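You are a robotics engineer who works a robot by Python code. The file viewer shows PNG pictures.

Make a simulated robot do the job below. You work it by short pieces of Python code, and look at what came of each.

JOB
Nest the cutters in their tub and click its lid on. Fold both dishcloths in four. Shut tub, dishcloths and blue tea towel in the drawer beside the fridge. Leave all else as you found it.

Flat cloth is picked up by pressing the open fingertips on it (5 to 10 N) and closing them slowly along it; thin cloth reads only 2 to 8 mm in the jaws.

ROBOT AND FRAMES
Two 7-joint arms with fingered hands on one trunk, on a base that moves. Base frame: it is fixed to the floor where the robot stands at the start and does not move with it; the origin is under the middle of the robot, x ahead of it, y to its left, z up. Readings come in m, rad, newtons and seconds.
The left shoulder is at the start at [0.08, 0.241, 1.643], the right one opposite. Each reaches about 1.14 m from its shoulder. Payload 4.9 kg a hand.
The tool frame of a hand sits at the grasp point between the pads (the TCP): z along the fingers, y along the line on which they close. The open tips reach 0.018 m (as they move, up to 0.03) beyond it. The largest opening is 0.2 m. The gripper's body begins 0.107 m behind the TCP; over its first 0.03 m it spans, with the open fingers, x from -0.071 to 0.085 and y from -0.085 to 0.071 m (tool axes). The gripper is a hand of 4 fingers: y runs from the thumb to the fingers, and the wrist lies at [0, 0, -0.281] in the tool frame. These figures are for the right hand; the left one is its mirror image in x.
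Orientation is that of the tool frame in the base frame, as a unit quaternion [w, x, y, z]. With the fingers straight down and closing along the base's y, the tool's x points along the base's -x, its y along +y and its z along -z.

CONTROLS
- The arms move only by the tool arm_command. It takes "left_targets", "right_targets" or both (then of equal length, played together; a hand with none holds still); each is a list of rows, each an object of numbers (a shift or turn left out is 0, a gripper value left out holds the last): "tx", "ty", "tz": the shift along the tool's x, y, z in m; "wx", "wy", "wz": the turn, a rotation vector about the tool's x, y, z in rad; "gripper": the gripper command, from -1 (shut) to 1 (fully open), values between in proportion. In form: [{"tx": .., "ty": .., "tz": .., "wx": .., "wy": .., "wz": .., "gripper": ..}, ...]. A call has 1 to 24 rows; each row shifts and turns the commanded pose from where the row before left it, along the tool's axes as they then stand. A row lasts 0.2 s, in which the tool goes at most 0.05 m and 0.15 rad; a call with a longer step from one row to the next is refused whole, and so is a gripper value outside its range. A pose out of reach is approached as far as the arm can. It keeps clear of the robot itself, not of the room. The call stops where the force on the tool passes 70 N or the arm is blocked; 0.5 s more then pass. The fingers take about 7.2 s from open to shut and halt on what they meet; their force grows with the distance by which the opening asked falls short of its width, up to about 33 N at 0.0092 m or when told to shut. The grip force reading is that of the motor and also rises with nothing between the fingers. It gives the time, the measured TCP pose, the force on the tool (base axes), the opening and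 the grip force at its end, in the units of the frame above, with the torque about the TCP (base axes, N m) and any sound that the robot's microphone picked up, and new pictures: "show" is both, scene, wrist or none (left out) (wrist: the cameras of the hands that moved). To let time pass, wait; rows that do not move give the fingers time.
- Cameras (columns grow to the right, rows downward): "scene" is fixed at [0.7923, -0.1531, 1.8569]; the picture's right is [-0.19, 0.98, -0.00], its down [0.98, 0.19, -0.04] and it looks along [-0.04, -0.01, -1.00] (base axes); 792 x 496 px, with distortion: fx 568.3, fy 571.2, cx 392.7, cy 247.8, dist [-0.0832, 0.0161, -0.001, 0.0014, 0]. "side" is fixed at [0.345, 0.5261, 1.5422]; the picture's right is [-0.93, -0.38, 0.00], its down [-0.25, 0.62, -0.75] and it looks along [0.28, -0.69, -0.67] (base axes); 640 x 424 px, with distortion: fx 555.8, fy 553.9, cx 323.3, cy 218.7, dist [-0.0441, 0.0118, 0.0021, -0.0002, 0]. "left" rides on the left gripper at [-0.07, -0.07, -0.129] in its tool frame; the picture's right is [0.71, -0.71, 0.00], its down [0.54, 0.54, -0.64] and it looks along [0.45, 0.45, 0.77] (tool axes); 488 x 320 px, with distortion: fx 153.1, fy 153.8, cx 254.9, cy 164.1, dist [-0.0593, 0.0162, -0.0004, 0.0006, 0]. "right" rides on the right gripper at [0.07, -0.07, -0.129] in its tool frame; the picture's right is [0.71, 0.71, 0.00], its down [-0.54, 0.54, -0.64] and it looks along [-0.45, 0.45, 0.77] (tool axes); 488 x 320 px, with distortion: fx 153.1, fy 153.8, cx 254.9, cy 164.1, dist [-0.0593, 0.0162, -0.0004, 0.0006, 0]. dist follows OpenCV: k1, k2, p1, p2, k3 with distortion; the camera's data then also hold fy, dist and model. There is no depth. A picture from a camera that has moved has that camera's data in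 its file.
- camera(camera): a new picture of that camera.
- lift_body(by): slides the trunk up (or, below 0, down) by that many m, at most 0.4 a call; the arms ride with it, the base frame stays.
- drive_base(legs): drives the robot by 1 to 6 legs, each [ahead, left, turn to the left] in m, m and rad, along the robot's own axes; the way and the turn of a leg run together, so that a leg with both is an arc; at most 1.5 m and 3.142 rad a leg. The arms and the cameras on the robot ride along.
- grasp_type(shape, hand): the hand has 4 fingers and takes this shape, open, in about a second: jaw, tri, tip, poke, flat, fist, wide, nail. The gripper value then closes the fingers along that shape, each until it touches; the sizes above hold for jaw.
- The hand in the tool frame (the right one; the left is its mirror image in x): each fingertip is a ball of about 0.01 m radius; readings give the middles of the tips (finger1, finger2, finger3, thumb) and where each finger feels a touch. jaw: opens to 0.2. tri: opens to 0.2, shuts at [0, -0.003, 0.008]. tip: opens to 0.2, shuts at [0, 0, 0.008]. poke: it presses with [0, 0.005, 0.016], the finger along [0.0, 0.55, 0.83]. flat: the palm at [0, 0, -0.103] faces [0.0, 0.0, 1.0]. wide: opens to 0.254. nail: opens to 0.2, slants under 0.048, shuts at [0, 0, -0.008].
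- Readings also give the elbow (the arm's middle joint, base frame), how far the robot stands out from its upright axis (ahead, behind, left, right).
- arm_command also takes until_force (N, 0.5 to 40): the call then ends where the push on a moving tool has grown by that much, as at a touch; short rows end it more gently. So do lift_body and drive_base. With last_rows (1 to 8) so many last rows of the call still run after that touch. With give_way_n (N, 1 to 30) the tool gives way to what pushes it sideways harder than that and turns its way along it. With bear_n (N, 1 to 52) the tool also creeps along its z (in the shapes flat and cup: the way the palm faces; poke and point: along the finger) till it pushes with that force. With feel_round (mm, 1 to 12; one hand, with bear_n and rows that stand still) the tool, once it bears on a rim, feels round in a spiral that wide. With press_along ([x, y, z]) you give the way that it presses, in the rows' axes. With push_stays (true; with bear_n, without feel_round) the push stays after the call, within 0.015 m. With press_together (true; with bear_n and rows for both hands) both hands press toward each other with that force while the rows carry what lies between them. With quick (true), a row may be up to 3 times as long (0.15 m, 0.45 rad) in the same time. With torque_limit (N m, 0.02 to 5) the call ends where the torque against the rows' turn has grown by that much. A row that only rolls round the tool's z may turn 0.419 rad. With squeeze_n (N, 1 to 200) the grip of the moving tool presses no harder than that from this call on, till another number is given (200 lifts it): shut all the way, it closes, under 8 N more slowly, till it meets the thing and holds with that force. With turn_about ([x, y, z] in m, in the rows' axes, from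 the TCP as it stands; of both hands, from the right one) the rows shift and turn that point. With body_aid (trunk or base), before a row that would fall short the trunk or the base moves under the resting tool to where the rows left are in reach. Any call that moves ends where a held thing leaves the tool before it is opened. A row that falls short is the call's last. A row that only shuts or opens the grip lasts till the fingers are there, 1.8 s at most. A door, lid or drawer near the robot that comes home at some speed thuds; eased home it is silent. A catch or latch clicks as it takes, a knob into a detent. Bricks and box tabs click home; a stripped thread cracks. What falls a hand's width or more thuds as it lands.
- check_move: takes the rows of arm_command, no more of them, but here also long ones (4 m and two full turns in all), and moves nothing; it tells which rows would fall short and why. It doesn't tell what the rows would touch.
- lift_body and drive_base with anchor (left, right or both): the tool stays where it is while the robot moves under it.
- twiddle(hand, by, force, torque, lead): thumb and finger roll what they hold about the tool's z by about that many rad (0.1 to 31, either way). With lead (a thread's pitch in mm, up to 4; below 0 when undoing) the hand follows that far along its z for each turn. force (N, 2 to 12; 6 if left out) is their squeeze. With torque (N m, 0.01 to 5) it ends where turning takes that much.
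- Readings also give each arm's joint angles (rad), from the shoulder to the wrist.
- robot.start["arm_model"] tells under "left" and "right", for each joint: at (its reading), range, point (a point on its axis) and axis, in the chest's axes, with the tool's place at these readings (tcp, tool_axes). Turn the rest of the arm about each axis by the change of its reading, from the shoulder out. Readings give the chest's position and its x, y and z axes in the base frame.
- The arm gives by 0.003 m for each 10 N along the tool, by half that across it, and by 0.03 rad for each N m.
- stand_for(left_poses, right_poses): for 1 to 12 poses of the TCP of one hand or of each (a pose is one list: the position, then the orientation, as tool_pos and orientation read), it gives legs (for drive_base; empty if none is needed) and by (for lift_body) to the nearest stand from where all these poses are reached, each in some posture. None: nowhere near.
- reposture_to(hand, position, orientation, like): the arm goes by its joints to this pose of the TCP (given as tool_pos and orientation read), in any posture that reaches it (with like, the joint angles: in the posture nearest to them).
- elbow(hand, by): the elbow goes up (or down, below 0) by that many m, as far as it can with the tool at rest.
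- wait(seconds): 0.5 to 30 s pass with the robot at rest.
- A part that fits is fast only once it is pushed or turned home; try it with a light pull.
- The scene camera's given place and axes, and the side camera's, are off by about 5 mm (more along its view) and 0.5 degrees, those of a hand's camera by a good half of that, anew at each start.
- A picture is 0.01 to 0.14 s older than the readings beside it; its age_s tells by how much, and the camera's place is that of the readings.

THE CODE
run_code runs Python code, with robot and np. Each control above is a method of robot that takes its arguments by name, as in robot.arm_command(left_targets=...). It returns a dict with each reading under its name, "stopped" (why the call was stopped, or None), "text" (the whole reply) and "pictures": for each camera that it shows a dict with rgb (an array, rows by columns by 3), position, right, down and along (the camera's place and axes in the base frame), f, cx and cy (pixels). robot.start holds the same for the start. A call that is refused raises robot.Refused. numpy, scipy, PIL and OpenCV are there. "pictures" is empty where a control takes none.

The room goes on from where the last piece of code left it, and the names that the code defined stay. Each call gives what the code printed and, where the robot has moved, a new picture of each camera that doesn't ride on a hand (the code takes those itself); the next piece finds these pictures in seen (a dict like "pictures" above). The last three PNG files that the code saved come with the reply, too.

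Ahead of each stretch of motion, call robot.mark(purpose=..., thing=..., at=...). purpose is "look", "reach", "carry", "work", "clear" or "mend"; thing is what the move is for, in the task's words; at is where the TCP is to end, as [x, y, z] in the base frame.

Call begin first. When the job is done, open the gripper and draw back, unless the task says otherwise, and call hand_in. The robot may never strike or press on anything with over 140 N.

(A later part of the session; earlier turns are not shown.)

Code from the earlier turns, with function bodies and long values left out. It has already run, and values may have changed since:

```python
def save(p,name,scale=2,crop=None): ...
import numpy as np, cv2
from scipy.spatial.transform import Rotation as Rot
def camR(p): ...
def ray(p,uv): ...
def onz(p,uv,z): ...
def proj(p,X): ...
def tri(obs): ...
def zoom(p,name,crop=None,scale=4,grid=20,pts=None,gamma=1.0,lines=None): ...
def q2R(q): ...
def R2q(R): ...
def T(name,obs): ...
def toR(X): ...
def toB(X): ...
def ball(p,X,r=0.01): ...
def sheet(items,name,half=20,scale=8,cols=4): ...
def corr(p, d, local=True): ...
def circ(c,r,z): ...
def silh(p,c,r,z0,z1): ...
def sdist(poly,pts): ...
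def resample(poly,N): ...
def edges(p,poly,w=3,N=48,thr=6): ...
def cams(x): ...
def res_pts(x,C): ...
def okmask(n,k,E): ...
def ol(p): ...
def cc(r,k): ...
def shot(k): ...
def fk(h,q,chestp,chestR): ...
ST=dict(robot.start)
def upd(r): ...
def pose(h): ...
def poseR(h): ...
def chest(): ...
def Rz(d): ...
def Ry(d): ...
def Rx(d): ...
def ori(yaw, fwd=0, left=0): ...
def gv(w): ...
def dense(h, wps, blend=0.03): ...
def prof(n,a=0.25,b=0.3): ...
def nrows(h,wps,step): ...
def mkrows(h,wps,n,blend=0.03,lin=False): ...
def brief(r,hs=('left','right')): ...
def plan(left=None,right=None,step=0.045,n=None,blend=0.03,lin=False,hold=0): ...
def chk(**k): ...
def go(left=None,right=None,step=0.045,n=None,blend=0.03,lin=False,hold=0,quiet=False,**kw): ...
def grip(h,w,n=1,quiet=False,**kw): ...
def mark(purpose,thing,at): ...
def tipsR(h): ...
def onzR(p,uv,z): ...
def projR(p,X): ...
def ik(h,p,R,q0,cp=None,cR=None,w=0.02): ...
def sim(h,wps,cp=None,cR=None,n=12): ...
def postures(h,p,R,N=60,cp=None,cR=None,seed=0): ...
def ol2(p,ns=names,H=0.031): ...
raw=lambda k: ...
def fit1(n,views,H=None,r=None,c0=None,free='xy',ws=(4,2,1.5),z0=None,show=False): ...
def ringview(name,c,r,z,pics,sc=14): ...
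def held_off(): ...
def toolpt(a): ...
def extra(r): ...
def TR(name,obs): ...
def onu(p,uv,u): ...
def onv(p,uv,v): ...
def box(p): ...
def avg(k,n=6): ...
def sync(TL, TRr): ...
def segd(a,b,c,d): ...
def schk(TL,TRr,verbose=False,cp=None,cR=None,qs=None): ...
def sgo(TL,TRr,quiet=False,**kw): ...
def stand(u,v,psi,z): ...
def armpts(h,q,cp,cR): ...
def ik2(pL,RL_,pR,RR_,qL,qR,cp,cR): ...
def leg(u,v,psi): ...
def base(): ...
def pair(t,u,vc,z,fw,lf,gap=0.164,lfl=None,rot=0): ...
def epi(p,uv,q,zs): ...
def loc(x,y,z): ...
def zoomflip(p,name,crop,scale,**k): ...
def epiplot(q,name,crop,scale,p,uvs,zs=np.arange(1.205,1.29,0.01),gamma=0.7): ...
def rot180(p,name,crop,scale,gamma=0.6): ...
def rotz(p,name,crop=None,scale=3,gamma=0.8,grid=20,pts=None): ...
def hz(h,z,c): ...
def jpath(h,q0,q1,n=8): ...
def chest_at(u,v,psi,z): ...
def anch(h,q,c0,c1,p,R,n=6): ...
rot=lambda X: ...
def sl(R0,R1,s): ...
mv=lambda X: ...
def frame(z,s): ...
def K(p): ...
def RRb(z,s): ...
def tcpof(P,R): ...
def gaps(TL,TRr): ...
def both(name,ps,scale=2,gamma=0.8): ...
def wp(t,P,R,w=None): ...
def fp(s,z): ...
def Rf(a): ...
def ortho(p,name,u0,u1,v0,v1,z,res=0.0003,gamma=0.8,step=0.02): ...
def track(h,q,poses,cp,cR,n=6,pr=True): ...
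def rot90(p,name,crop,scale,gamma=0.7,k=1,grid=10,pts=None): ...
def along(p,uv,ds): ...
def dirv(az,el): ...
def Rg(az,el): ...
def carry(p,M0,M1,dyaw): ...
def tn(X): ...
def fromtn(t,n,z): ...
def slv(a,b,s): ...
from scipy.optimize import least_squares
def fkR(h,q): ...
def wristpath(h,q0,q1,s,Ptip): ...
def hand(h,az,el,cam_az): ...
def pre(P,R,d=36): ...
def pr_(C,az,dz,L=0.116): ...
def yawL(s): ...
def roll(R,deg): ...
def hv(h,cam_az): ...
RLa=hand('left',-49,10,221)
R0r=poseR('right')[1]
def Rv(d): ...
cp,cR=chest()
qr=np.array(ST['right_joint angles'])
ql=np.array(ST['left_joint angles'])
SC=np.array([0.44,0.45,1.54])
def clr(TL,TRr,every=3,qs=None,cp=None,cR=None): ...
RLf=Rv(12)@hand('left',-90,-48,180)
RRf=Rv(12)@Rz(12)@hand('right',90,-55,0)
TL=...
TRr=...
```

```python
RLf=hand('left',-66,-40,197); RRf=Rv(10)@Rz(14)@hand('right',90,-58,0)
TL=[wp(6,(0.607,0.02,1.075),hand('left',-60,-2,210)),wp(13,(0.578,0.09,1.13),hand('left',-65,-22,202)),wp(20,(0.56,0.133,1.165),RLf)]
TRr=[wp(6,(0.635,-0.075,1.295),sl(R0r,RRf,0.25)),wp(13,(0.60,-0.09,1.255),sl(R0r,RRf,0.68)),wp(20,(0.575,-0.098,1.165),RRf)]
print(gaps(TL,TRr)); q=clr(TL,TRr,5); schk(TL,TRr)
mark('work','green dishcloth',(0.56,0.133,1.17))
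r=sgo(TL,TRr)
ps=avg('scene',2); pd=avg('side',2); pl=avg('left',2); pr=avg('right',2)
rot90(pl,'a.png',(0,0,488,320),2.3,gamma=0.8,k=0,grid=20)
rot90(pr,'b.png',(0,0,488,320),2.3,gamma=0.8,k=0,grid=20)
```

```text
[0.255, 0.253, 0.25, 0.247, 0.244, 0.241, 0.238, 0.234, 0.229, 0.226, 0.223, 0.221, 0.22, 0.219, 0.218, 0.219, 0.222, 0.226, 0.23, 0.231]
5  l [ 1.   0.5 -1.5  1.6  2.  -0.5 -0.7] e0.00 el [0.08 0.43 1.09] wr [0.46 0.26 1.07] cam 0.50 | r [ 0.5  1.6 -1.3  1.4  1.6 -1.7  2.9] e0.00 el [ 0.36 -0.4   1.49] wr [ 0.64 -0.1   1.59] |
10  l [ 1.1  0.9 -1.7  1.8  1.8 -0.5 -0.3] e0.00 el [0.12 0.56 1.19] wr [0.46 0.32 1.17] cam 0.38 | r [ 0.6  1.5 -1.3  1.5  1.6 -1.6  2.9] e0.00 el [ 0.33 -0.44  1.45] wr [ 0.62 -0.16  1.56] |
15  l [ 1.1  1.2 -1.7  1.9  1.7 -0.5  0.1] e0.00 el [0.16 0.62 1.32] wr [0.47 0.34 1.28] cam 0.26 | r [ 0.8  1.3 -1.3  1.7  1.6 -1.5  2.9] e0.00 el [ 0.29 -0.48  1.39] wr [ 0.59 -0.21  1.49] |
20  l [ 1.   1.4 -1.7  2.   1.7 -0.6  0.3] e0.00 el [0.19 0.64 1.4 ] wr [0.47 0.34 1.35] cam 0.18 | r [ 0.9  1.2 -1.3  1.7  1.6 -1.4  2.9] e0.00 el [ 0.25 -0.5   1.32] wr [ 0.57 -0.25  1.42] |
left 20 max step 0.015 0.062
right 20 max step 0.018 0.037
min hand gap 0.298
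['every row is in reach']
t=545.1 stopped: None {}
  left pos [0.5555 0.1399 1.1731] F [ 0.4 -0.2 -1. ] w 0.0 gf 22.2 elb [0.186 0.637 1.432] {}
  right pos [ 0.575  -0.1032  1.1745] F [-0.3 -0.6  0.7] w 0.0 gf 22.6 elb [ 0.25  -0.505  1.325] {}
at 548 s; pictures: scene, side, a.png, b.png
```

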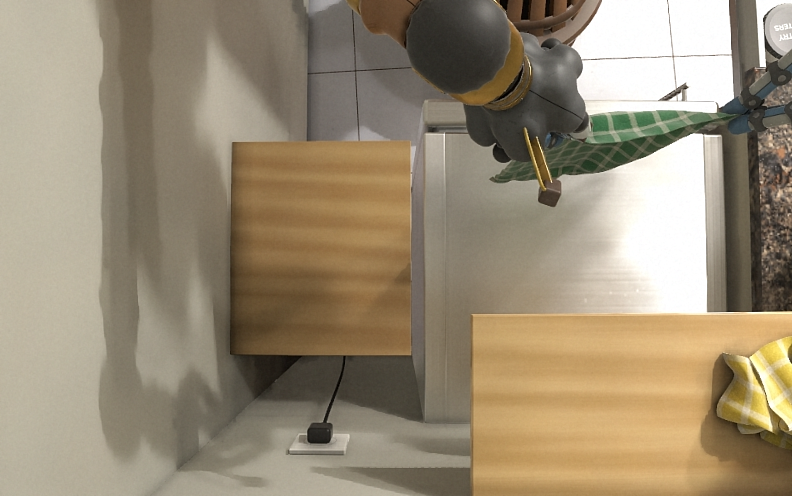

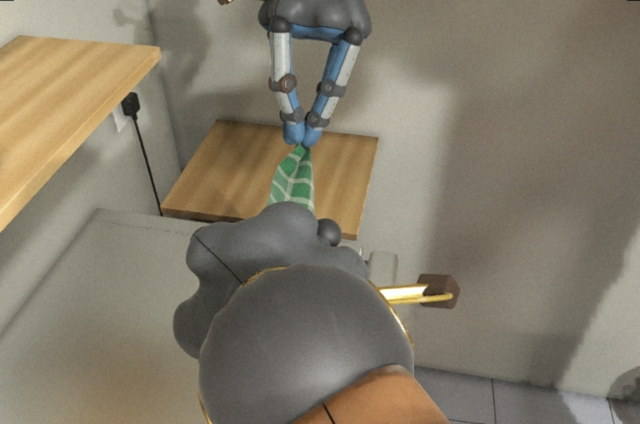

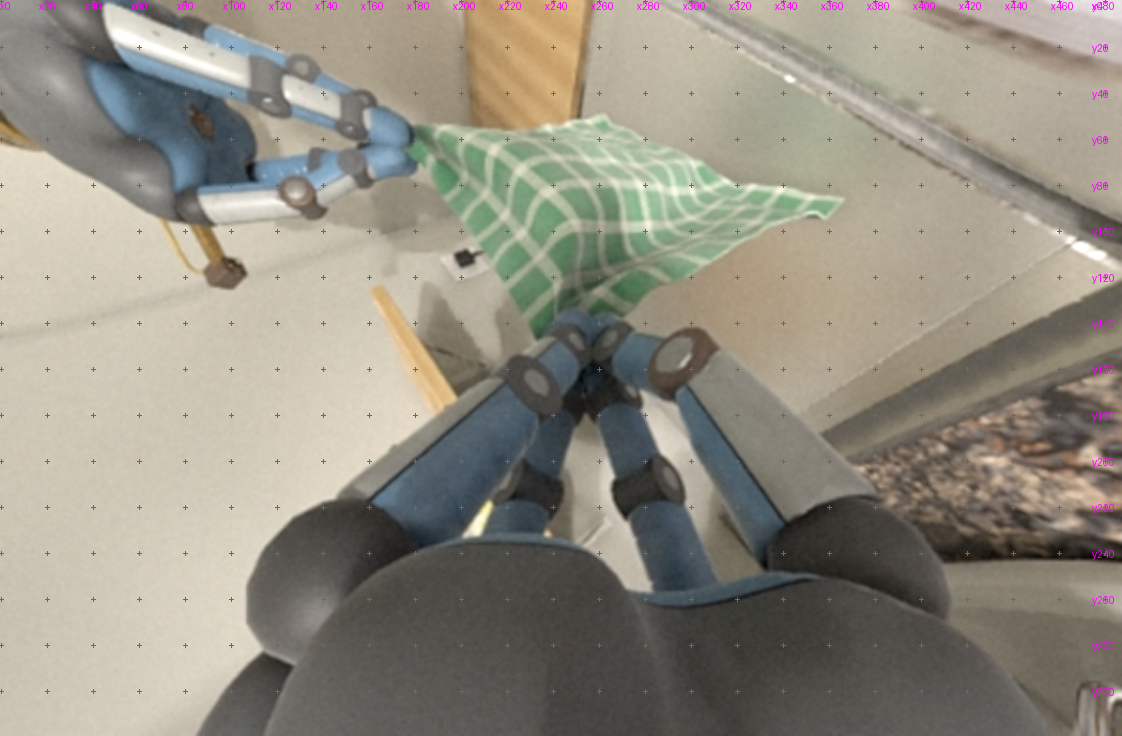

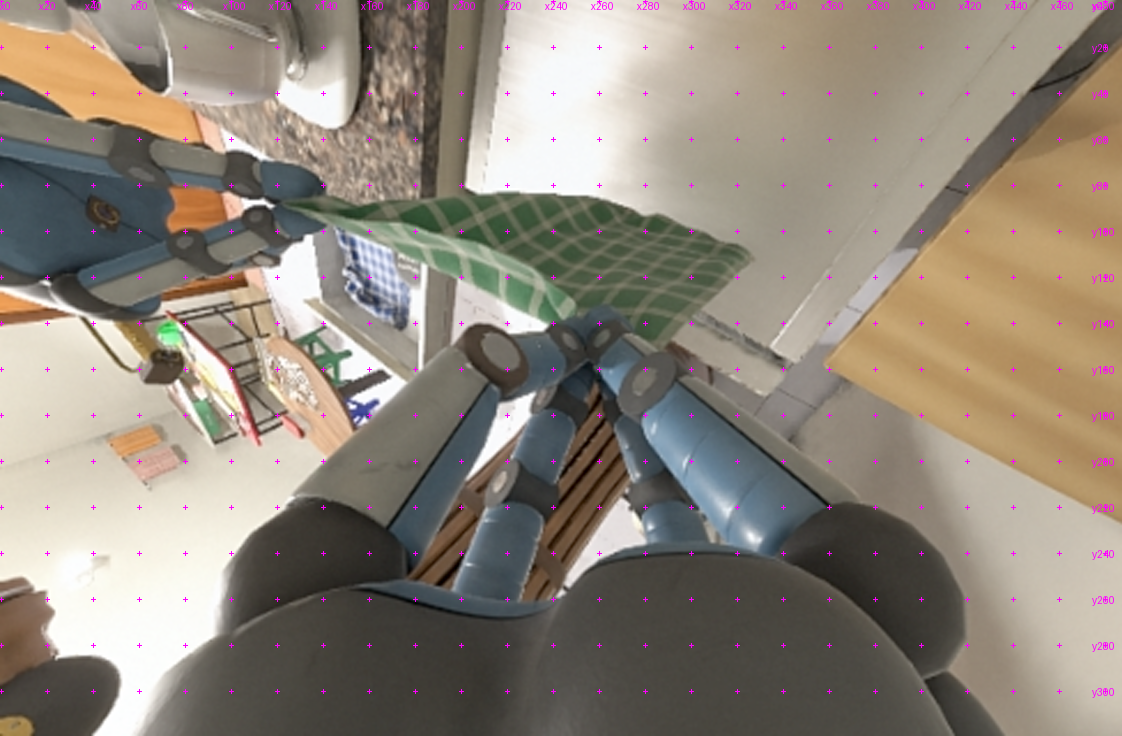

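```python
ps=avg('scene',4); pl=avg('left',4); pr=avg('right',4); pd=avg('side',4)
rot90(pl,'a.png',(160,35,380,160),5,gamma=0.8,k=0,grid=10)
rot90(pr,'b.png',(110,65,340,160),5,gamma=0.8,k=0,grid=10)
rot90(ps,'c.png',(480,85,770,210),4,gamma=0.7,k=0,grid=10)
print(tipsR('left').mean(0),tipsR('right').mean(0),ST['left_joint angles'],ST['right_joint angles'])
```

```text
[0.5601 0.1307 1.1656] [ 0.5756 -0.0996  1.1627] [1.047, 1.48, -1.791, 1.974, 1.705, -0.564, 0.3] [0.876, 1.194, -1.351, 1.731, 1.576, -1.424, 2.868]
at 548 s; pictures: a.png, b.png, c.png
```

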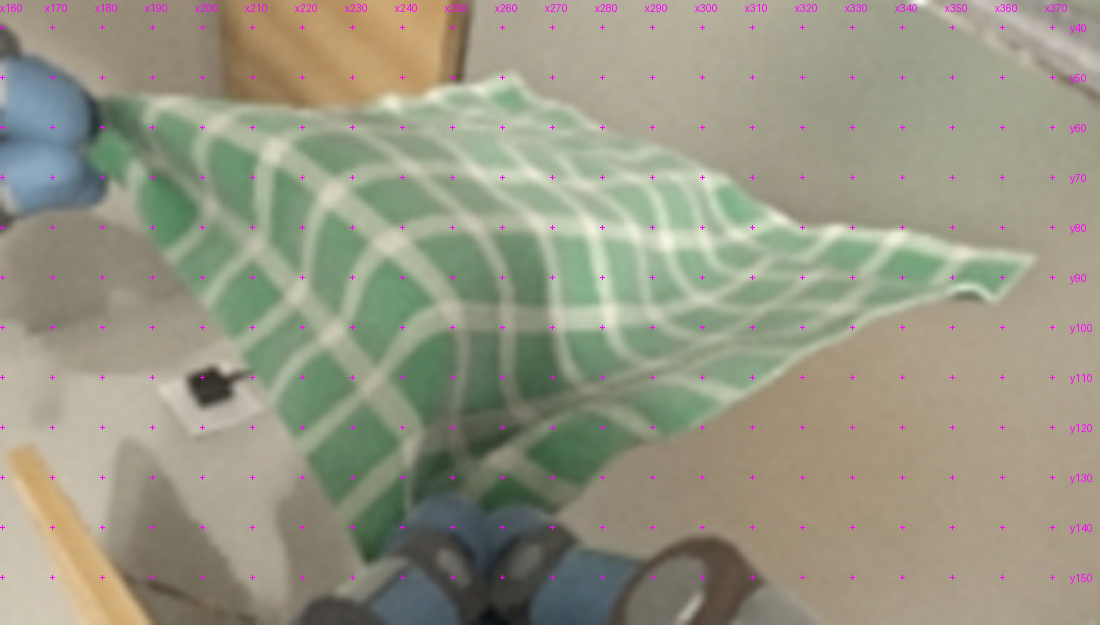

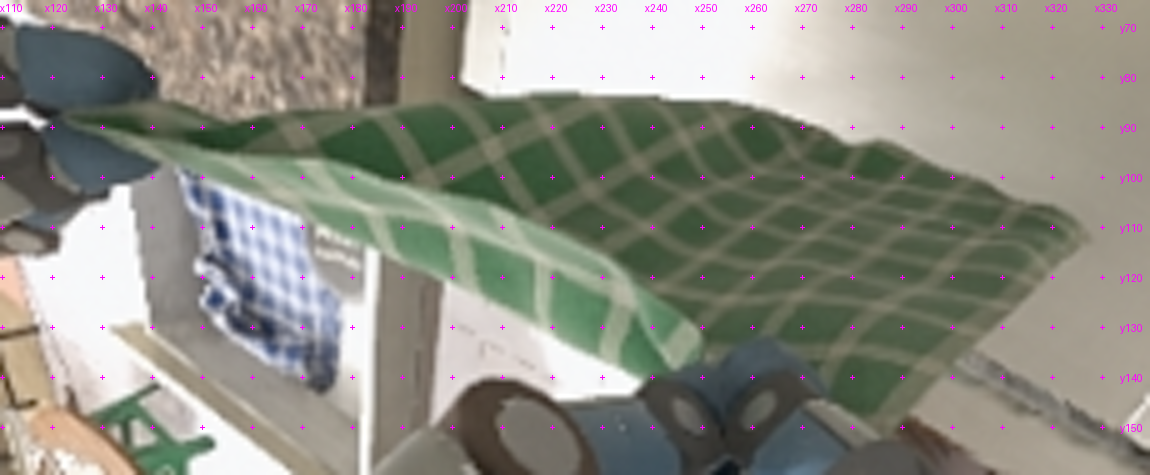

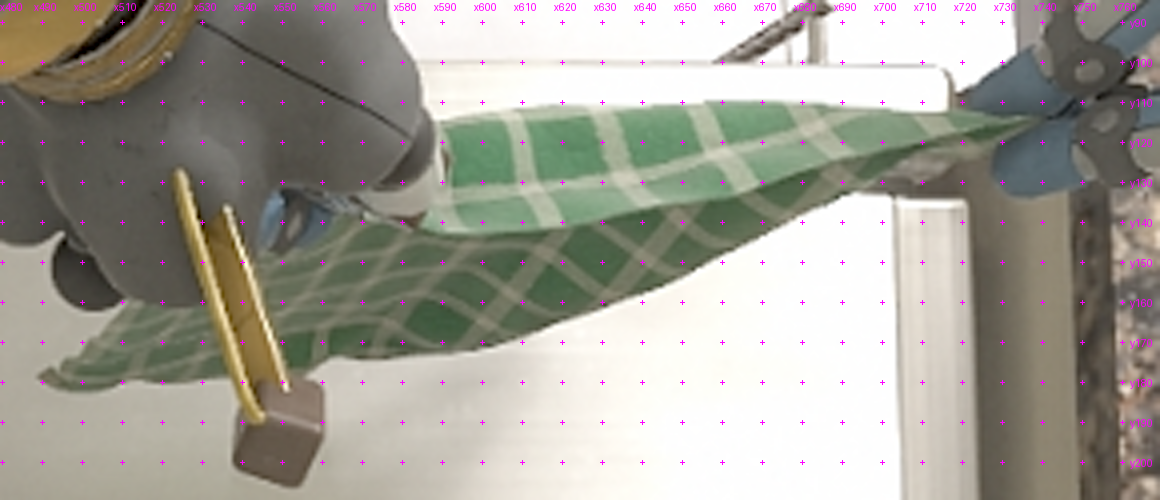

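```python
XA=TR('A',[(pl,(262,49)),(pr,(327.5,112)),(ps,(489,178))])
XB=TR('B',[(pl,(366.5,86)),(pr,(259,85))])
for d in along(pl,(366.5,86),[0.26,0.28,0.30,0.32,0.34]): print(d,projR(pr,d),projR(ps,d),np.linalg.norm(d-XA))
print(np.linalg.norm(XA-tipsR('right').mean(0)))
```

```text
A [ 0.599  -0.1398  0.9114] [array([ 0.1, -0.1]), array([0.1, 0.9]), array([0.7, 1.1])]
B [0.572  0.1091 0.7881] [array([ 0.5, -4.1]), array([-0.9, -2.7])]
[[0.5062 0.1517 1.0059]] [[197.4888 103.2836]] [[686.3989 110.043 ]] 0.32012382670233125
[[0.5125 0.1485 0.9872]] [[203.9522 100.6334]] [[678.6477 117.1959]] 0.310344896757759
[[0.5188 0.1453 0.9684]] [[210.1231  98.1198]] [[671.1831 124.0785]] 0.30157693125407314
[[0.5251 0.1421 0.9497]] [[216.0177  95.734 ]] [[663.9901 130.705 ]] 0.29391042170304865
[[0.5314 0.1389 0.931 ]] [[221.6513  93.4681]] [[657.055  137.0888]] 0.2874335166724711
0.25560509010045884
at 548 s; pictures: none, as the robot has not moved
```

```python
def lowel(h,q,p,R,dz,cp=None,cR=None):
    c=chest() if cp is None else (cp,cR); rng=np.array(robot.start['arm_model'][h]['range'])
    z0=toR(fk(h,q,*c)[2])[3][2]
    def f(x):
        pp,RR,J=fk(h,x,*c); pp=toR(pp); RR=np.array([toR(RR[:,i]) for i in range(3)]).T
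        return np.r_[(pp-p)*100,Rot.from_matrix(R.T@RR).as_rotvec()*30,(toR(J)[3][2]-(z0+dz))*2]
    return least_squares(f,np.clip(q,rng[:,0]+.06,rng[:,1]-.06),bounds=(rng[:,0]+.05,rng[:,1]-.05)).x
qr=np.array(ST['right_joint angles']); ql=np.array(ST['left_joint angles'])
ql2=lowel('left',ql,*poseR('left'),-0.25); qr2=lowel('right',qr,*poseR('right'),-0.12); print(ql2,qr2)
RLg=Rv(18)@hand('left',-90,-52,180); RRg=Rv(18)@Rz(10)@hand('right',90,-58,0)
RLe=Rv(40)@hand('left',-90,-62,180); RRe=Rv(40)@Rz(5)@hand('right',90,-58,0)
def fold_pts(ub):
    return [(ub+0.0,1.15),(ub+0.0,1.055),(ub+0.10,1.015),(ub+0.19,0.96),(ub+0.10,0.935),(ub+0.04,0.88)]
TL=[wp(10*(i+1),(u,0.132,z+0.02*(i<3)),RLg if i<4 else RLe) for i,(u,z) in enumerate(fold_pts(0.405))]
TRr=[wp(10*(i+1),(u,-0.10,z),RRg if i<4 else RRe) for i,(u,z) in enumerate(fold_pts(0.405))]
print('as is'); q=clr(TL,TRr,10)
print('lowered'); q=clr(TL,TRr,10,qs=dict(left=ql2,right=qr2))
```

```text
[ 0.9974  0.807  -1.246   1.96    1.2926 -1.2872  0.2358] [ 0.673   0.8481 -0.876   1.7121  1.2406 -1.833   2.7877]
as is
10  l [ 1.2  1.6 -1.9  2.4  1.4 -0.6  0.3] e0.00 el [0.15 0.67 1.49] wr [0.33 0.31 1.39] cam 0.20 | r [ 1.2  0.7 -1.3  2.3  1.2 -1.7  3. ] e0.00 el [ 0.1  -0.46  1.14] wr [ 0.35 -0.25  1.39] |
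20  l [ 1.1  1.5 -2.   2.3  1.2 -0.6  0.3] e0.00 el [0.15 0.66 1.42] wr [0.33 0.31 1.29] cam 0.26 | r [ 1.4  0.6 -1.5  2.2  1.  -1.7  2.8] e0.00 el [ 0.04 -0.43  1.1 ] wr [ 0.35 -0.25  1.3 ] |
30  l [ 1.   1.4 -2.   2.   1.5 -0.5  0. ] e0.00 el [0.21 0.62 1.41] wr [0.43 0.31 1.25] cam 0.24 | r [ 1.1  0.6 -1.4  1.9  1.1 -1.5  2.7] e0.00 el [ 0.11 -0.44  1.13] wr [ 0.45 -0.25  1.26] |
40  l [ 0.9  1.3 -2.   1.6  1.7 -0.6 -0.4] e0.00 el [0.24 0.57 1.34] wr [0.52 0.31 1.18] cam 0.28 | r [ 0.9  0.7 -1.3  1.6  1.1 -1.3  2.6] e0.00 el [ 0.17 -0.42  1.15] wr [ 0.54 -0.25  1.2 ] |
50  l [ 1.2  1.  -2.1  2.   0.5 -0.7  0.2] e0.00 el [0.09 0.59 1.2 ] wr [0.34 0.27 1.13] cam 0.43 | r [ 1.7  0.4 -1.9  2.   0.8 -1.1  2.4] e0.00 el [-0.03 -0.4   1.07] wr [ 0.36 -0.25  1.13] |
60  l [ 1.4  0.9 -2.2  2.   0.3 -0.6  0.2] e0.00 el [0.03 0.59 1.17] wr [0.28 0.27 1.08] cam 0.50 | r [ 1.9  0.6 -2.2  2.   0.8 -0.9  2.4] e0.00 el [-0.08 -0.43  1.09] wr [ 0.3  -0.25  1.08] |
lowered
10  l [ 1.2  0.8 -1.4  2.4  1.2 -1.4  0.1] e0.00 el [0.09 0.57 1.18] wr [0.33 0.31 1.39] cam 0.23 | r [ 1.   0.5 -1.   2.3  1.1 -2.   2.9] e0.00 el [ 0.1  -0.37  1.09] wr [ 0.35 -0.25  1.39] |
20  l [ 1.4  0.7 -1.7  2.3  1.1 -1.4 -0.1] e0.00 el [0.03 0.55 1.14] wr [0.33 0.31 1.29] cam 0.30 | r [ 1.2  0.2 -1.2  2.2  0.8 -1.9  2.6] e0.00 el [ 0.03 -0.3   1.05] wr [ 0.35 -0.25  1.3 ] |
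30  l [ 1.1  0.8 -1.5  2.   1.2 -1.3 -0.2] e0.00 el [0.1  0.53 1.15] wr [0.43 0.31 1.25] cam 0.32 | r [ 1.   0.4 -1.1  1.9  0.9 -1.7  2.6] e0.00 el [ 0.09 -0.36  1.08] wr [ 0.45 -0.25  1.26] |
40  l [ 0.9  0.8 -1.4  1.6  1.2 -1.1 -0.4] e0.00 el [0.16 0.5  1.16] wr [0.52 0.31 1.18] cam 0.38 | r [ 0.8  0.6 -1.   1.6  1.  -1.5  2.5] e0.00 el [ 0.16 -0.37  1.12] wr [ 0.54 -0.25  1.2 ] |
50  l [ 1.5  0.6 -2.   2.   0.6 -0.9 -0.3] e0.00 el [-0.01  0.5   1.1 ] wr [0.34 0.27 1.13] cam 0.46 | r [ 1.2 -0.1 -1.   2.   0.6 -1.4  1.9] e0.00 el [-0.04 -0.16  1.04] wr [ 0.36 -0.25  1.13] |
60  l [ 1.7  0.6 -2.2  2.   0.5 -0.8 -0.3] e0.00 el [-0.06  0.51  1.1 ] wr [0.28 0.27 1.08] cam 0.52 | r [ 1.2 -0.4 -0.8  2.   0.5 -1.5  1.6] e0.00 el [-0.08 -0.08  1.05] wr [ 0.3  -0.25  1.08] |
at 548 s; pictures: none, as the robot has not moved
```

```python
RLg=Rv(15)@hand('left',-90,-60,180); RRg=Rv(15)@Rz(8)@hand('right',90,-58,0)
vL,vR=0.128,-0.107
TL=[wp(9,(0.45,vL,1.155),sl(poseR('left')[1],RLg,0.7)),wp(14,(0.422,vL,1.125),RLg),wp(19,(0.435,vL,1.082),RLg),wp(27,(0.515,vL,1.038),RLg)]
TRr=[wp(9,(0.445,vR,1.138),sl(poseR('right')[1],RRg,0.7)),wp(14,(0.412,vR,1.105),RRg),wp(19,(0.43,vR,1.06),RRg),wp(27,(0.512,vR,1.016),RRg)]
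print(gaps(TL,TRr)); q=clr(TL,TRr,4); schk(TL,TRr)
```

```text
[0.231, 0.231, 0.231, 0.232, 0.233, 0.234, 0.235, 0.235, 0.236, 0.236, 0.236, 0.236, 0.236, 0.236, 0.236, 0.236, 0.236, 0.236, 0.236, 0.236, 0.236, 0.236, 0.236, 0.236, 0.236, 0.236, 0.236]
4  l [ 1.   1.5 -1.8  2.1  1.6 -0.6  0.3] e0.00 el [0.19 0.64 1.46] wr [0.44 0.32 1.37] cam 0.17 | r [ 1.   1.2 -1.4  1.9  1.5 -1.4  2.9] e0.00 el [ 0.22 -0.52  1.31] wr [ 0.51 -0.25  1.41] |
8  l [ 1.1  1.6 -1.9  2.2  1.5 -0.6  0.4] e0.00 el [0.19 0.64 1.49] wr [0.39 0.3  1.38] cam 0.17 | r [ 1.1  0.9 -1.3  2.1  1.3 -1.6  3. ] e0.00 el [ 0.15 -0.5   1.2 ] wr [ 0.43 -0.26  1.39] |
12  l [ 1.   1.7 -1.9  2.3  1.4 -0.7  0.5] e0.00 el [0.2  0.64 1.51] wr [0.36 0.28 1.38] cam 0.18 | r [ 1.2  0.7 -1.4  2.2  1.2 -1.6  3. ] e0.00 el [ 0.1  -0.48  1.16] wr [ 0.38 -0.26  1.37] |
16  l [ 1.   1.6 -1.9  2.3  1.3 -0.7  0.5] e0.00 el [0.2  0.63 1.49] wr [0.36 0.27 1.35] cam 0.20 | r [ 1.3  0.7 -1.5  2.2  1.1 -1.6  2.9] e0.00 el [ 0.07 -0.47  1.14] wr [ 0.37 -0.26  1.33] |
20  l [ 1.   1.6 -2.   2.2  1.2 -0.7  0.4] e0.00 el [0.21 0.63 1.47] wr [0.38 0.27 1.32] cam 0.21 | r [ 1.3  0.7 -1.5  2.1  1.1 -1.6  2.9] e0.00 el [ 0.07 -0.47  1.13] wr [ 0.39 -0.26  1.3 ] |
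24  l [ 0.9  1.5 -2.   2.   1.3 -0.6  0.3] e0.00 el [0.24 0.61 1.45] wr [0.43 0.27 1.29] cam 0.20 | r [ 1.2  0.7 -1.4  2.   1.1 -1.5  2.8] e0.00 el [ 0.11 -0.46  1.14] wr [ 0.45 -0.26  1.27] |
27  l [ 0.9  1.5 -2.   2.   1.4 -0.6  0.2] e0.00 el [0.25 0.6  1.45] wr [0.45 0.27 1.28] cam 0.20 | r [ 1.1  0.7 -1.4  1.9  1.1 -1.5  2.8] e0.00 el [ 0.12 -0.46  1.15] wr [ 0.47 -0.26  1.26] |
left 27 max step 0.016 0.052
right 27 max step 0.02 0.014
min hand gap 0.298
['every row is in reach']
at 548 s; pictures: scene, side
```

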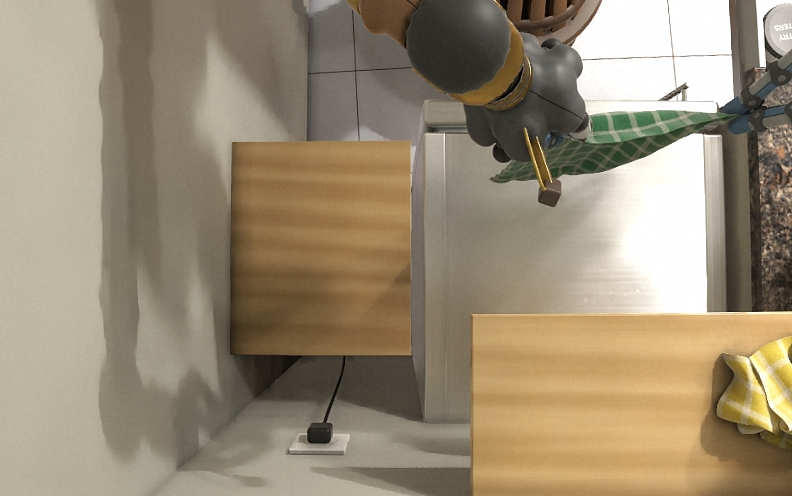

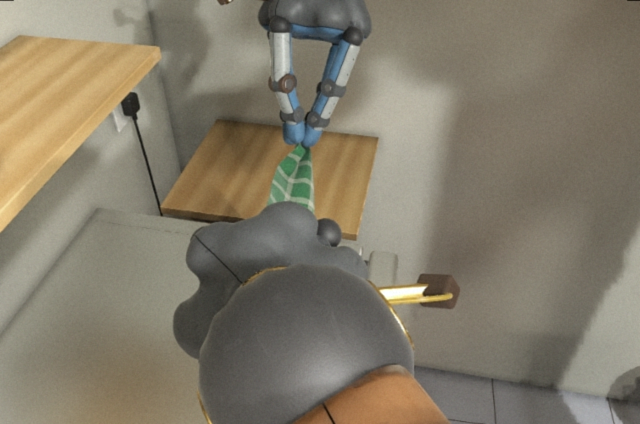

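```python
mark('work','green dishcloth',(0.43,vL,1.09))
r=upd(robot.elbow(hand='left',by=-0.2)); brief(r,['left'])
TL=[wp(10,(0.44,vL,1.16),sl(poseR('left')[1],RLg,0.7)),wp(15,(0.415,vL,1.13),RLg),wp(21,(0.428,vL,1.082),RLg)]
TRr=[wp(10,(0.432,vR,1.14),sl(poseR('right')[1],RRg,0.7)),wp(15,(0.405,vR,1.11),RRg),wp(21,(0.42,vR,1.06),RRg)]
q=clr(TL,TRr,7); schk(TL,TRr)
r=sgo(TL,TRr)
ps=avg('scene',2); pd=avg('side',2); pl=avg('left',2); pr=avg('right',2)
rot90(pl,'a.png',(100,0,440,200),3.3,gamma=0.8,k=0,grid=20)
rot90(pr,'b.png',(80,20,420,220),3.3,gamma=0.8,k=0,grid=20)
```

```text
t=549.8 stopped: None {}
  left pos [0.5559 0.139  1.1731] F [ 0.6 -0.   0.8] w 0.0 gf 21.9 elb [0.148 0.578 1.235] {}
7  l [ 1.1  1.  -1.5  2.2  1.3 -1.2  0.3] e0.00 el [0.14 0.6  1.25] wr [0.4  0.31 1.38] cam 0.22 | r [ 1.1  1.  -1.3  2.1  1.4 -1.5  3. ] e0.00 el [ 0.17 -0.51  1.24] wr [ 0.45 -0.26  1.4 ] |
14  l [ 1.1  1.1 -1.6  2.3  1.2 -1.3  0.3] e0.00 el [0.14 0.62 1.28] wr [0.35 0.28 1.38] cam 0.25 | r [ 1.2  0.7 -1.4  2.3  1.2 -1.7  3. ] e0.00 el [ 0.08 -0.46  1.14] wr [ 0.36 -0.26  1.36] |
21  l [ 1.1  1.  -1.7  2.2  1.1 -1.2  0.2] e0.00 el [0.13 0.61 1.25] wr [0.36 0.27 1.33] cam 0.28 | r [ 1.3  0.6 -1.5  2.2  1.1 -1.6  2.9] e0.00 el [ 0.06 -0.45  1.12] wr [ 0.38 -0.26  1.3 ] |
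left 21 max step 0.016 0.047
right 21 max step 0.02 0.013
min hand gap 0.298
['every row is in reach']
t=553.1 stopped: stopped in row 6 (right hand): the arm was blocked; the commanded pose is now the measured one {}
  left pos [0.5105 0.1397 1.1716] F [ 1.   0.3 -0.1] w 0.0 gf 22.5 elb [0.136 0.592 1.242] {}
  right pos [ 0.519  -0.101   1.1669] F [ 0.3 -1.2 -0.7] w 0.0 gf 22.2 elb [ 0.212 -0.518  1.286] {}
at 559 s; hardest press of base, trunk or arm so far: 39 N; pictures: scene, side, a.png, b.png
```

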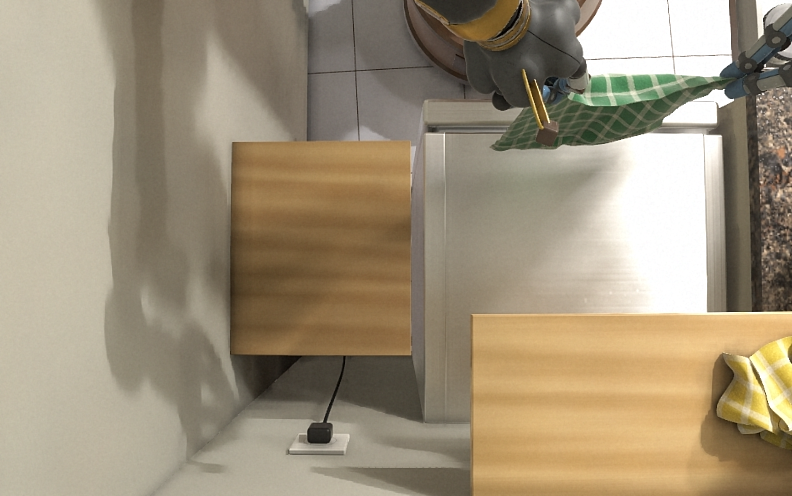

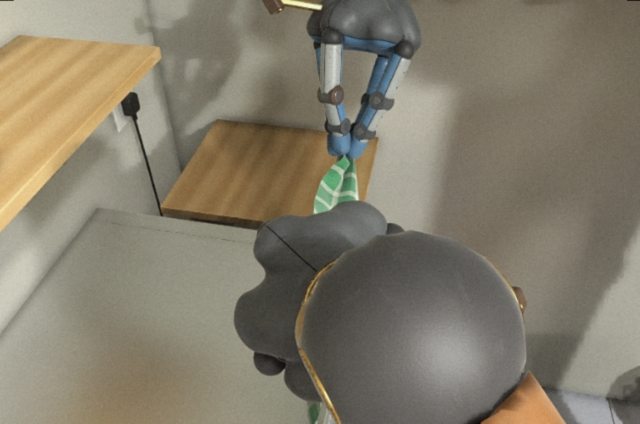

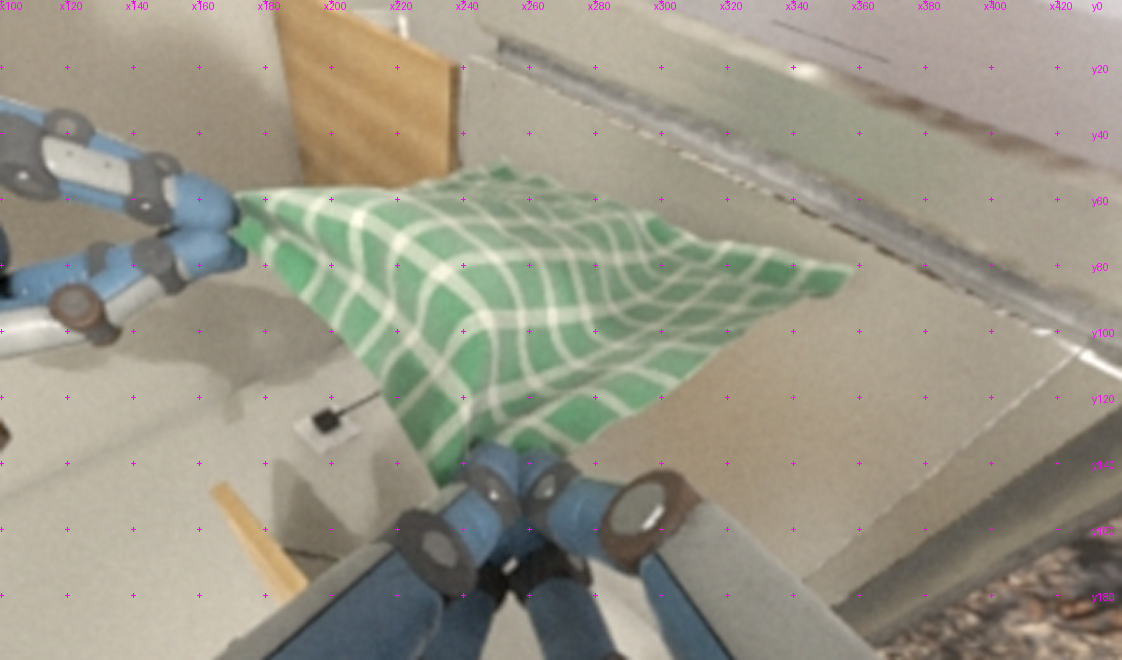

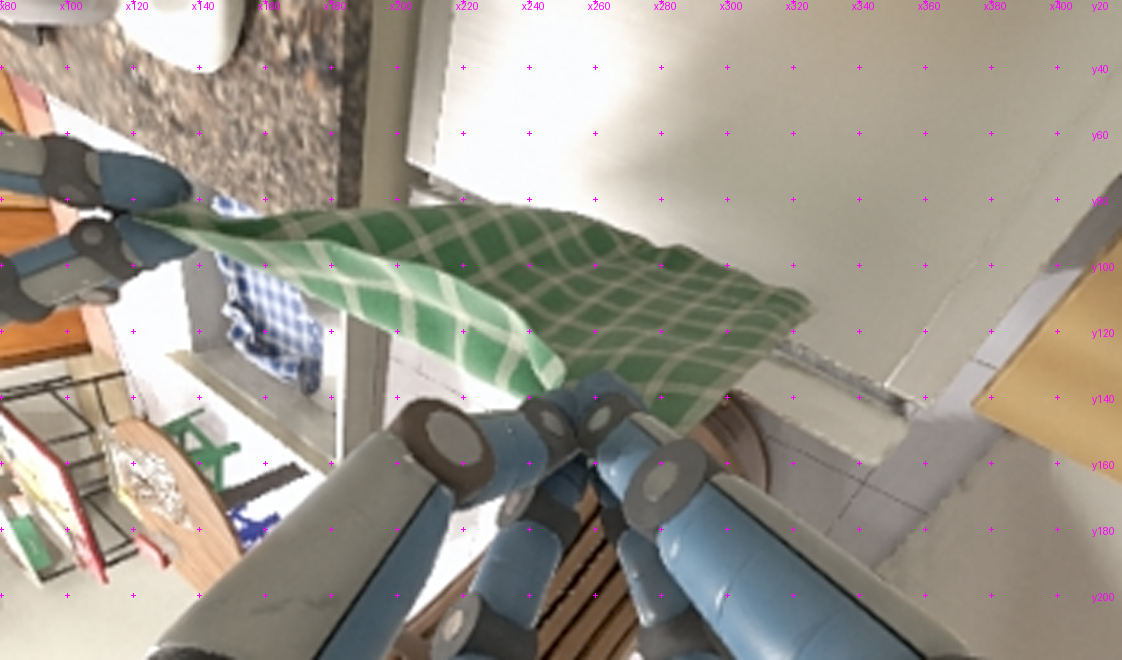

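```python
mark('mend','green dishcloth',poseR('right')[0])
qq=lowel('right',np.array(ST['right_joint angles']),*poseR('right'),-0.13); print(qq,toR(fk('right',qq,*chest())[2])[3])
r=upd(robot.elbow(hand='right',by=-0.13)); brief(r); print(ST['right_joint angles'])
TL=[wp(6,(0.44,vL,1.16),sl(poseR('left')[1],RLg,0.7)),wp(11,(0.415,vL,1.13),RLg),wp(17,(0.428,vL,1.082),RLg)]
TRr=[wp(6,(0.435,vR,1.14),sl(poseR('right')[1],RRg,0.7)),wp(11,(0.405,vR,1.11),RRg),wp(17,(0.42,vR,1.06),RRg)]
print(gaps(TL,TRr)); q=clr(TL,TRr,2); schk(TL,TRr)
```

```text
[ 0.7057  0.698  -0.8242  1.9038  1.1649 -1.9275  2.831 ] [ 0.2039 -0.3825  1.1574]
t=561.3 stopped: None {}
  left pos [0.5107 0.1408 1.1715] F [ 0.6  0.9 -0.6] w 0.0 gf 21.8 elb [0.135 0.592 1.242] {}
  right pos [ 0.5192 -0.1     1.1671] F [-0.   0.5  0.5] w 0.0 gf 21.8 elb [ 0.203 -0.392  1.159] {}
[0.724, 0.709, -0.853, 1.923, 1.18, -1.915, 2.854]
[0.229, 0.23, 0.232, 0.234, 0.235, 0.236, 0.236, 0.236, 0.236, 0.236, 0.236, 0.236, 0.236, 0.236, 0.236, 0.236, 0.236]
2  l [ 1.1  1.  -1.5  2.1  1.3 -1.2  0.3] e0.00 el [0.14 0.6  1.25] wr [0.42 0.32 1.37] cam 0.21 | r [ 0.8  0.7 -0.9  2.   1.2 -1.9  2.9] e0.00 el [ 0.19 -0.39  1.15] wr [ 0.48 -0.25  1.4 ] |
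4  l [ 1.1  1.1 -1.5  2.2  1.3 -1.2  0.3] e0.00 el [0.14 0.61 1.26] wr [0.39 0.3  1.38] cam 0.22 | r [ 0.8  0.6 -0.9  2.1  1.1 -2.   2.9] e0.00 el [ 0.15 -0.38  1.12] wr [ 0.44 -0.26  1.4 ] |
6  l [ 1.1  1.1 -1.5  2.3  1.3 -1.3  0.3] e0.00 el [0.14 0.61 1.27] wr [0.37 0.29 1.39] cam 0.22 | r [ 0.9  0.5 -0.9  2.2  1.1 -2.   2.9] e0.00 el [ 0.12 -0.37  1.1 ] wr [ 0.4  -0.26  1.39] |
8  l [ 1.1  1.1 -1.6  2.3  1.2 -1.3  0.3] e0.00 el [0.14 0.61 1.28] wr [0.36 0.28 1.39] cam 0.23 | r [ 0.9  0.4 -0.9  2.2  1.  -2.   2.8] e0.00 el [ 0.1  -0.36  1.09] wr [ 0.38 -0.26  1.38] |
10  l [ 1.1  1.1 -1.6  2.3  1.2 -1.3  0.3] e0.00 el [0.14 0.62 1.27] wr [0.35 0.27 1.38] cam 0.25 | r [ 1.   0.4 -1.   2.3  1.  -2.   2.8] e0.00 el [ 0.08 -0.35  1.07] wr [ 0.36 -0.26  1.36] |
12  l [ 1.1  1.1 -1.6  2.3  1.2 -1.3  0.2] e0.00 el [0.13 0.61 1.27] wr [0.35 0.27 1.37] cam 0.26 | r [ 1.   0.3 -1.   2.3  1.  -2.   2.8] e0.00 el [ 0.06 -0.34  1.07] wr [ 0.36 -0.26  1.35] |
14  l [ 1.1  1.1 -1.7  2.3  1.2 -1.3  0.2] e0.00 el [0.13 0.61 1.26] wr [0.36 0.27 1.34] cam 0.27 | r [ 1.1  0.3 -1.   2.2  0.9 -2.   2.7] e0.00 el [ 0.05 -0.33  1.06] wr [ 0.37 -0.26  1.32] |
16  l [ 1.1  1.  -1.7  2.2  1.1 -1.2  0.2] e0.00 el [0.13 0.61 1.25] wr [0.36 0.27 1.33] cam 0.28 | r [ 1.1  0.3 -1.1  2.2  0.9 -2.   2.7] e0.00 el [ 0.05 -0.32  1.06] wr [ 0.38 -0.26  1.31] |
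17  l [ 1.1  1.  -1.7  2.2  1.1 -1.2  0.2] e0.00 el [0.13 0.61 1.25] wr [0.36 0.27 1.33] cam 0.28 | r [ 1.1  0.3 -1.1  2.2  0.9 -1.9  2.7] e0.00 el [ 0.05 -0.32  1.06] wr [ 0.38 -0.26  1.3 ] |
left 17 max step 0.017 0.061
right 17 max step 0.02 0.018
min hand gap 0.298
['every row is in reach']
at 563 s; hardest press of base, trunk or arm so far: 39 N; pictures: scene, side
```

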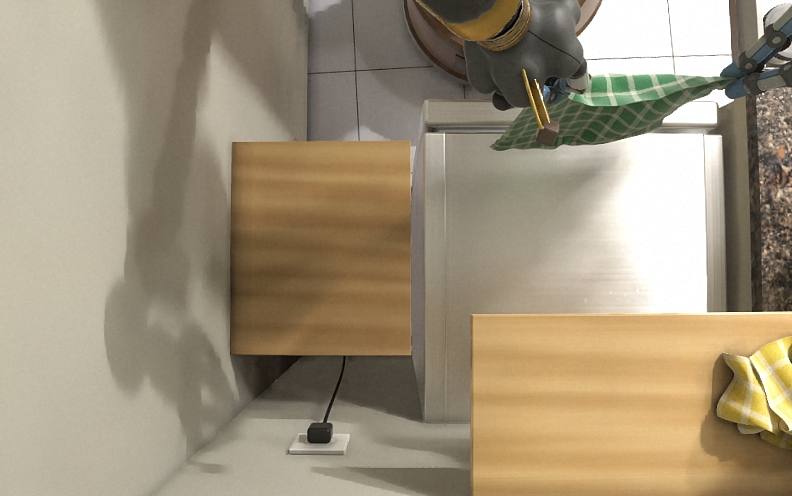

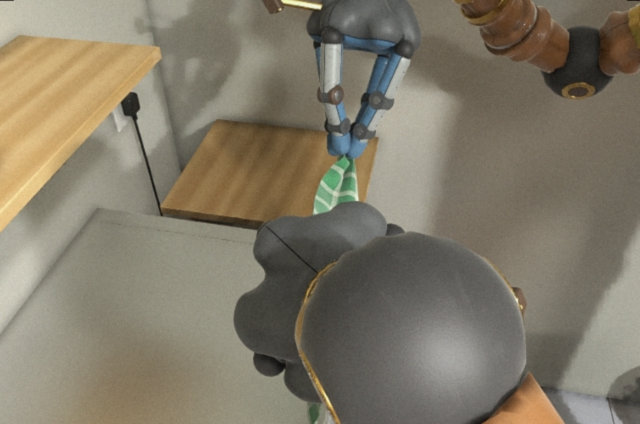

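```python
def ggo(TL,TRr,cuts=(),lim=-0.47,**kw):
    o=sync(TL,TRr); N=len(next(iter(o.values()))[0]); b=[0]+[c for c in cuts if c<N]+[N]
    for i,j in zip(b[:-1],b[1:]):
        for k in range(i,j,24):
            r=upd(robot.arm_command(**{h+'_targets':v[0][k:min(k+24,j)] for h,v in o.items()},**kw))
            if r['stopped']: break
        if r['stopped'] or toR(ST['right_elbow'])[1]<lim:
            print('halted at row',j); break
    brief(r,list(o)); return r
RLg=Rv(20)@hand('left',-90,-60,180); RRg=Rv(24)@Rz(8)@hand('right',90,-60,0)
TL=[wp(6,(0.44,vL,1.16),sl(poseR('left')[1],RLg,0.7)),wp(11,(0.415,vL,1.13),RLg),wp(17,(0.428,vL,1.082),RLg)]
TRr=[wp(6,(0.435,vR,1.14),sl(poseR('right')[1],RRg,0.7)),wp(11,(0.405,vR,1.11),RRg),wp(17,(0.42,vR,1.06),RRg)]
q=clr(TL,TRr,6); schk(TL,TRr)
mark('work','green dishcloth',(0.42,vR,1.07))
r=ggo(TL,TRr,cuts=(11,))
ps=avg('scene',2); pd=avg('side',2); pl=avg('left',2); pr=avg('right',2)
rot90(pl,'a.png',(100,0,440,200),3.3,gamma=0.8,k=0,grid=20)
rot90(pr,'b.png',(80,20,420,220),3.3,gamma=0.8,k=0,grid=20)
```

```text
6  l [ 1.1  1.1 -1.5  2.3  1.2 -1.2  0.3] e0.00 el [0.13 0.61 1.26] wr [0.36 0.29 1.39] cam 0.23 | r [ 0.9  0.4 -1.   2.3  1.  -2.   2.8] e0.00 el [ 0.1  -0.36  1.09] wr [ 0.37 -0.25  1.38] |
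12  l [ 1.2  1.1 -1.7  2.3  1.1 -1.2  0.2] e0.00 el [0.12 0.62 1.26] wr [0.33 0.27 1.36] cam 0.27 | r [ 1.1  0.2 -1.   2.4  0.8 -2.   2.6] e0.00 el [ 0.03 -0.29  1.05] wr [ 0.32 -0.25  1.34] |
17  l [ 1.2  1.  -1.7  2.3  1.  -1.2  0.2] e0.00 el [0.11 0.61 1.24] wr [0.34 0.27 1.32] cam 0.30 | r [ 1.1  0.1 -1.1  2.3  0.7 -1.9  2.5] e0.00 el [ 0.01 -0.26  1.04] wr [ 0.34 -0.25  1.3 ] |
left 17 max step 0.017 0.066
right 17 max step 0.02 0.04
min hand gap 0.297
['every row is in reach']
t=571.2 stopped: None {}
  left pos [0.4246 0.1331 1.0908] F [ 1.6 -0.   0.2] w 0.0 gf 22.1 elb [0.105 0.606 1.239] {}
  right pos [ 0.4163 -0.1137  1.0687] F [ 0.1 -1.2  0.4] w 0.0 gf 21.9 elb [ 0.008 -0.275  1.04 ] {}
at 572 s; hardest press of base, trunk or arm so far: 39 N; pictures: scene, side, a.png, b.png
```

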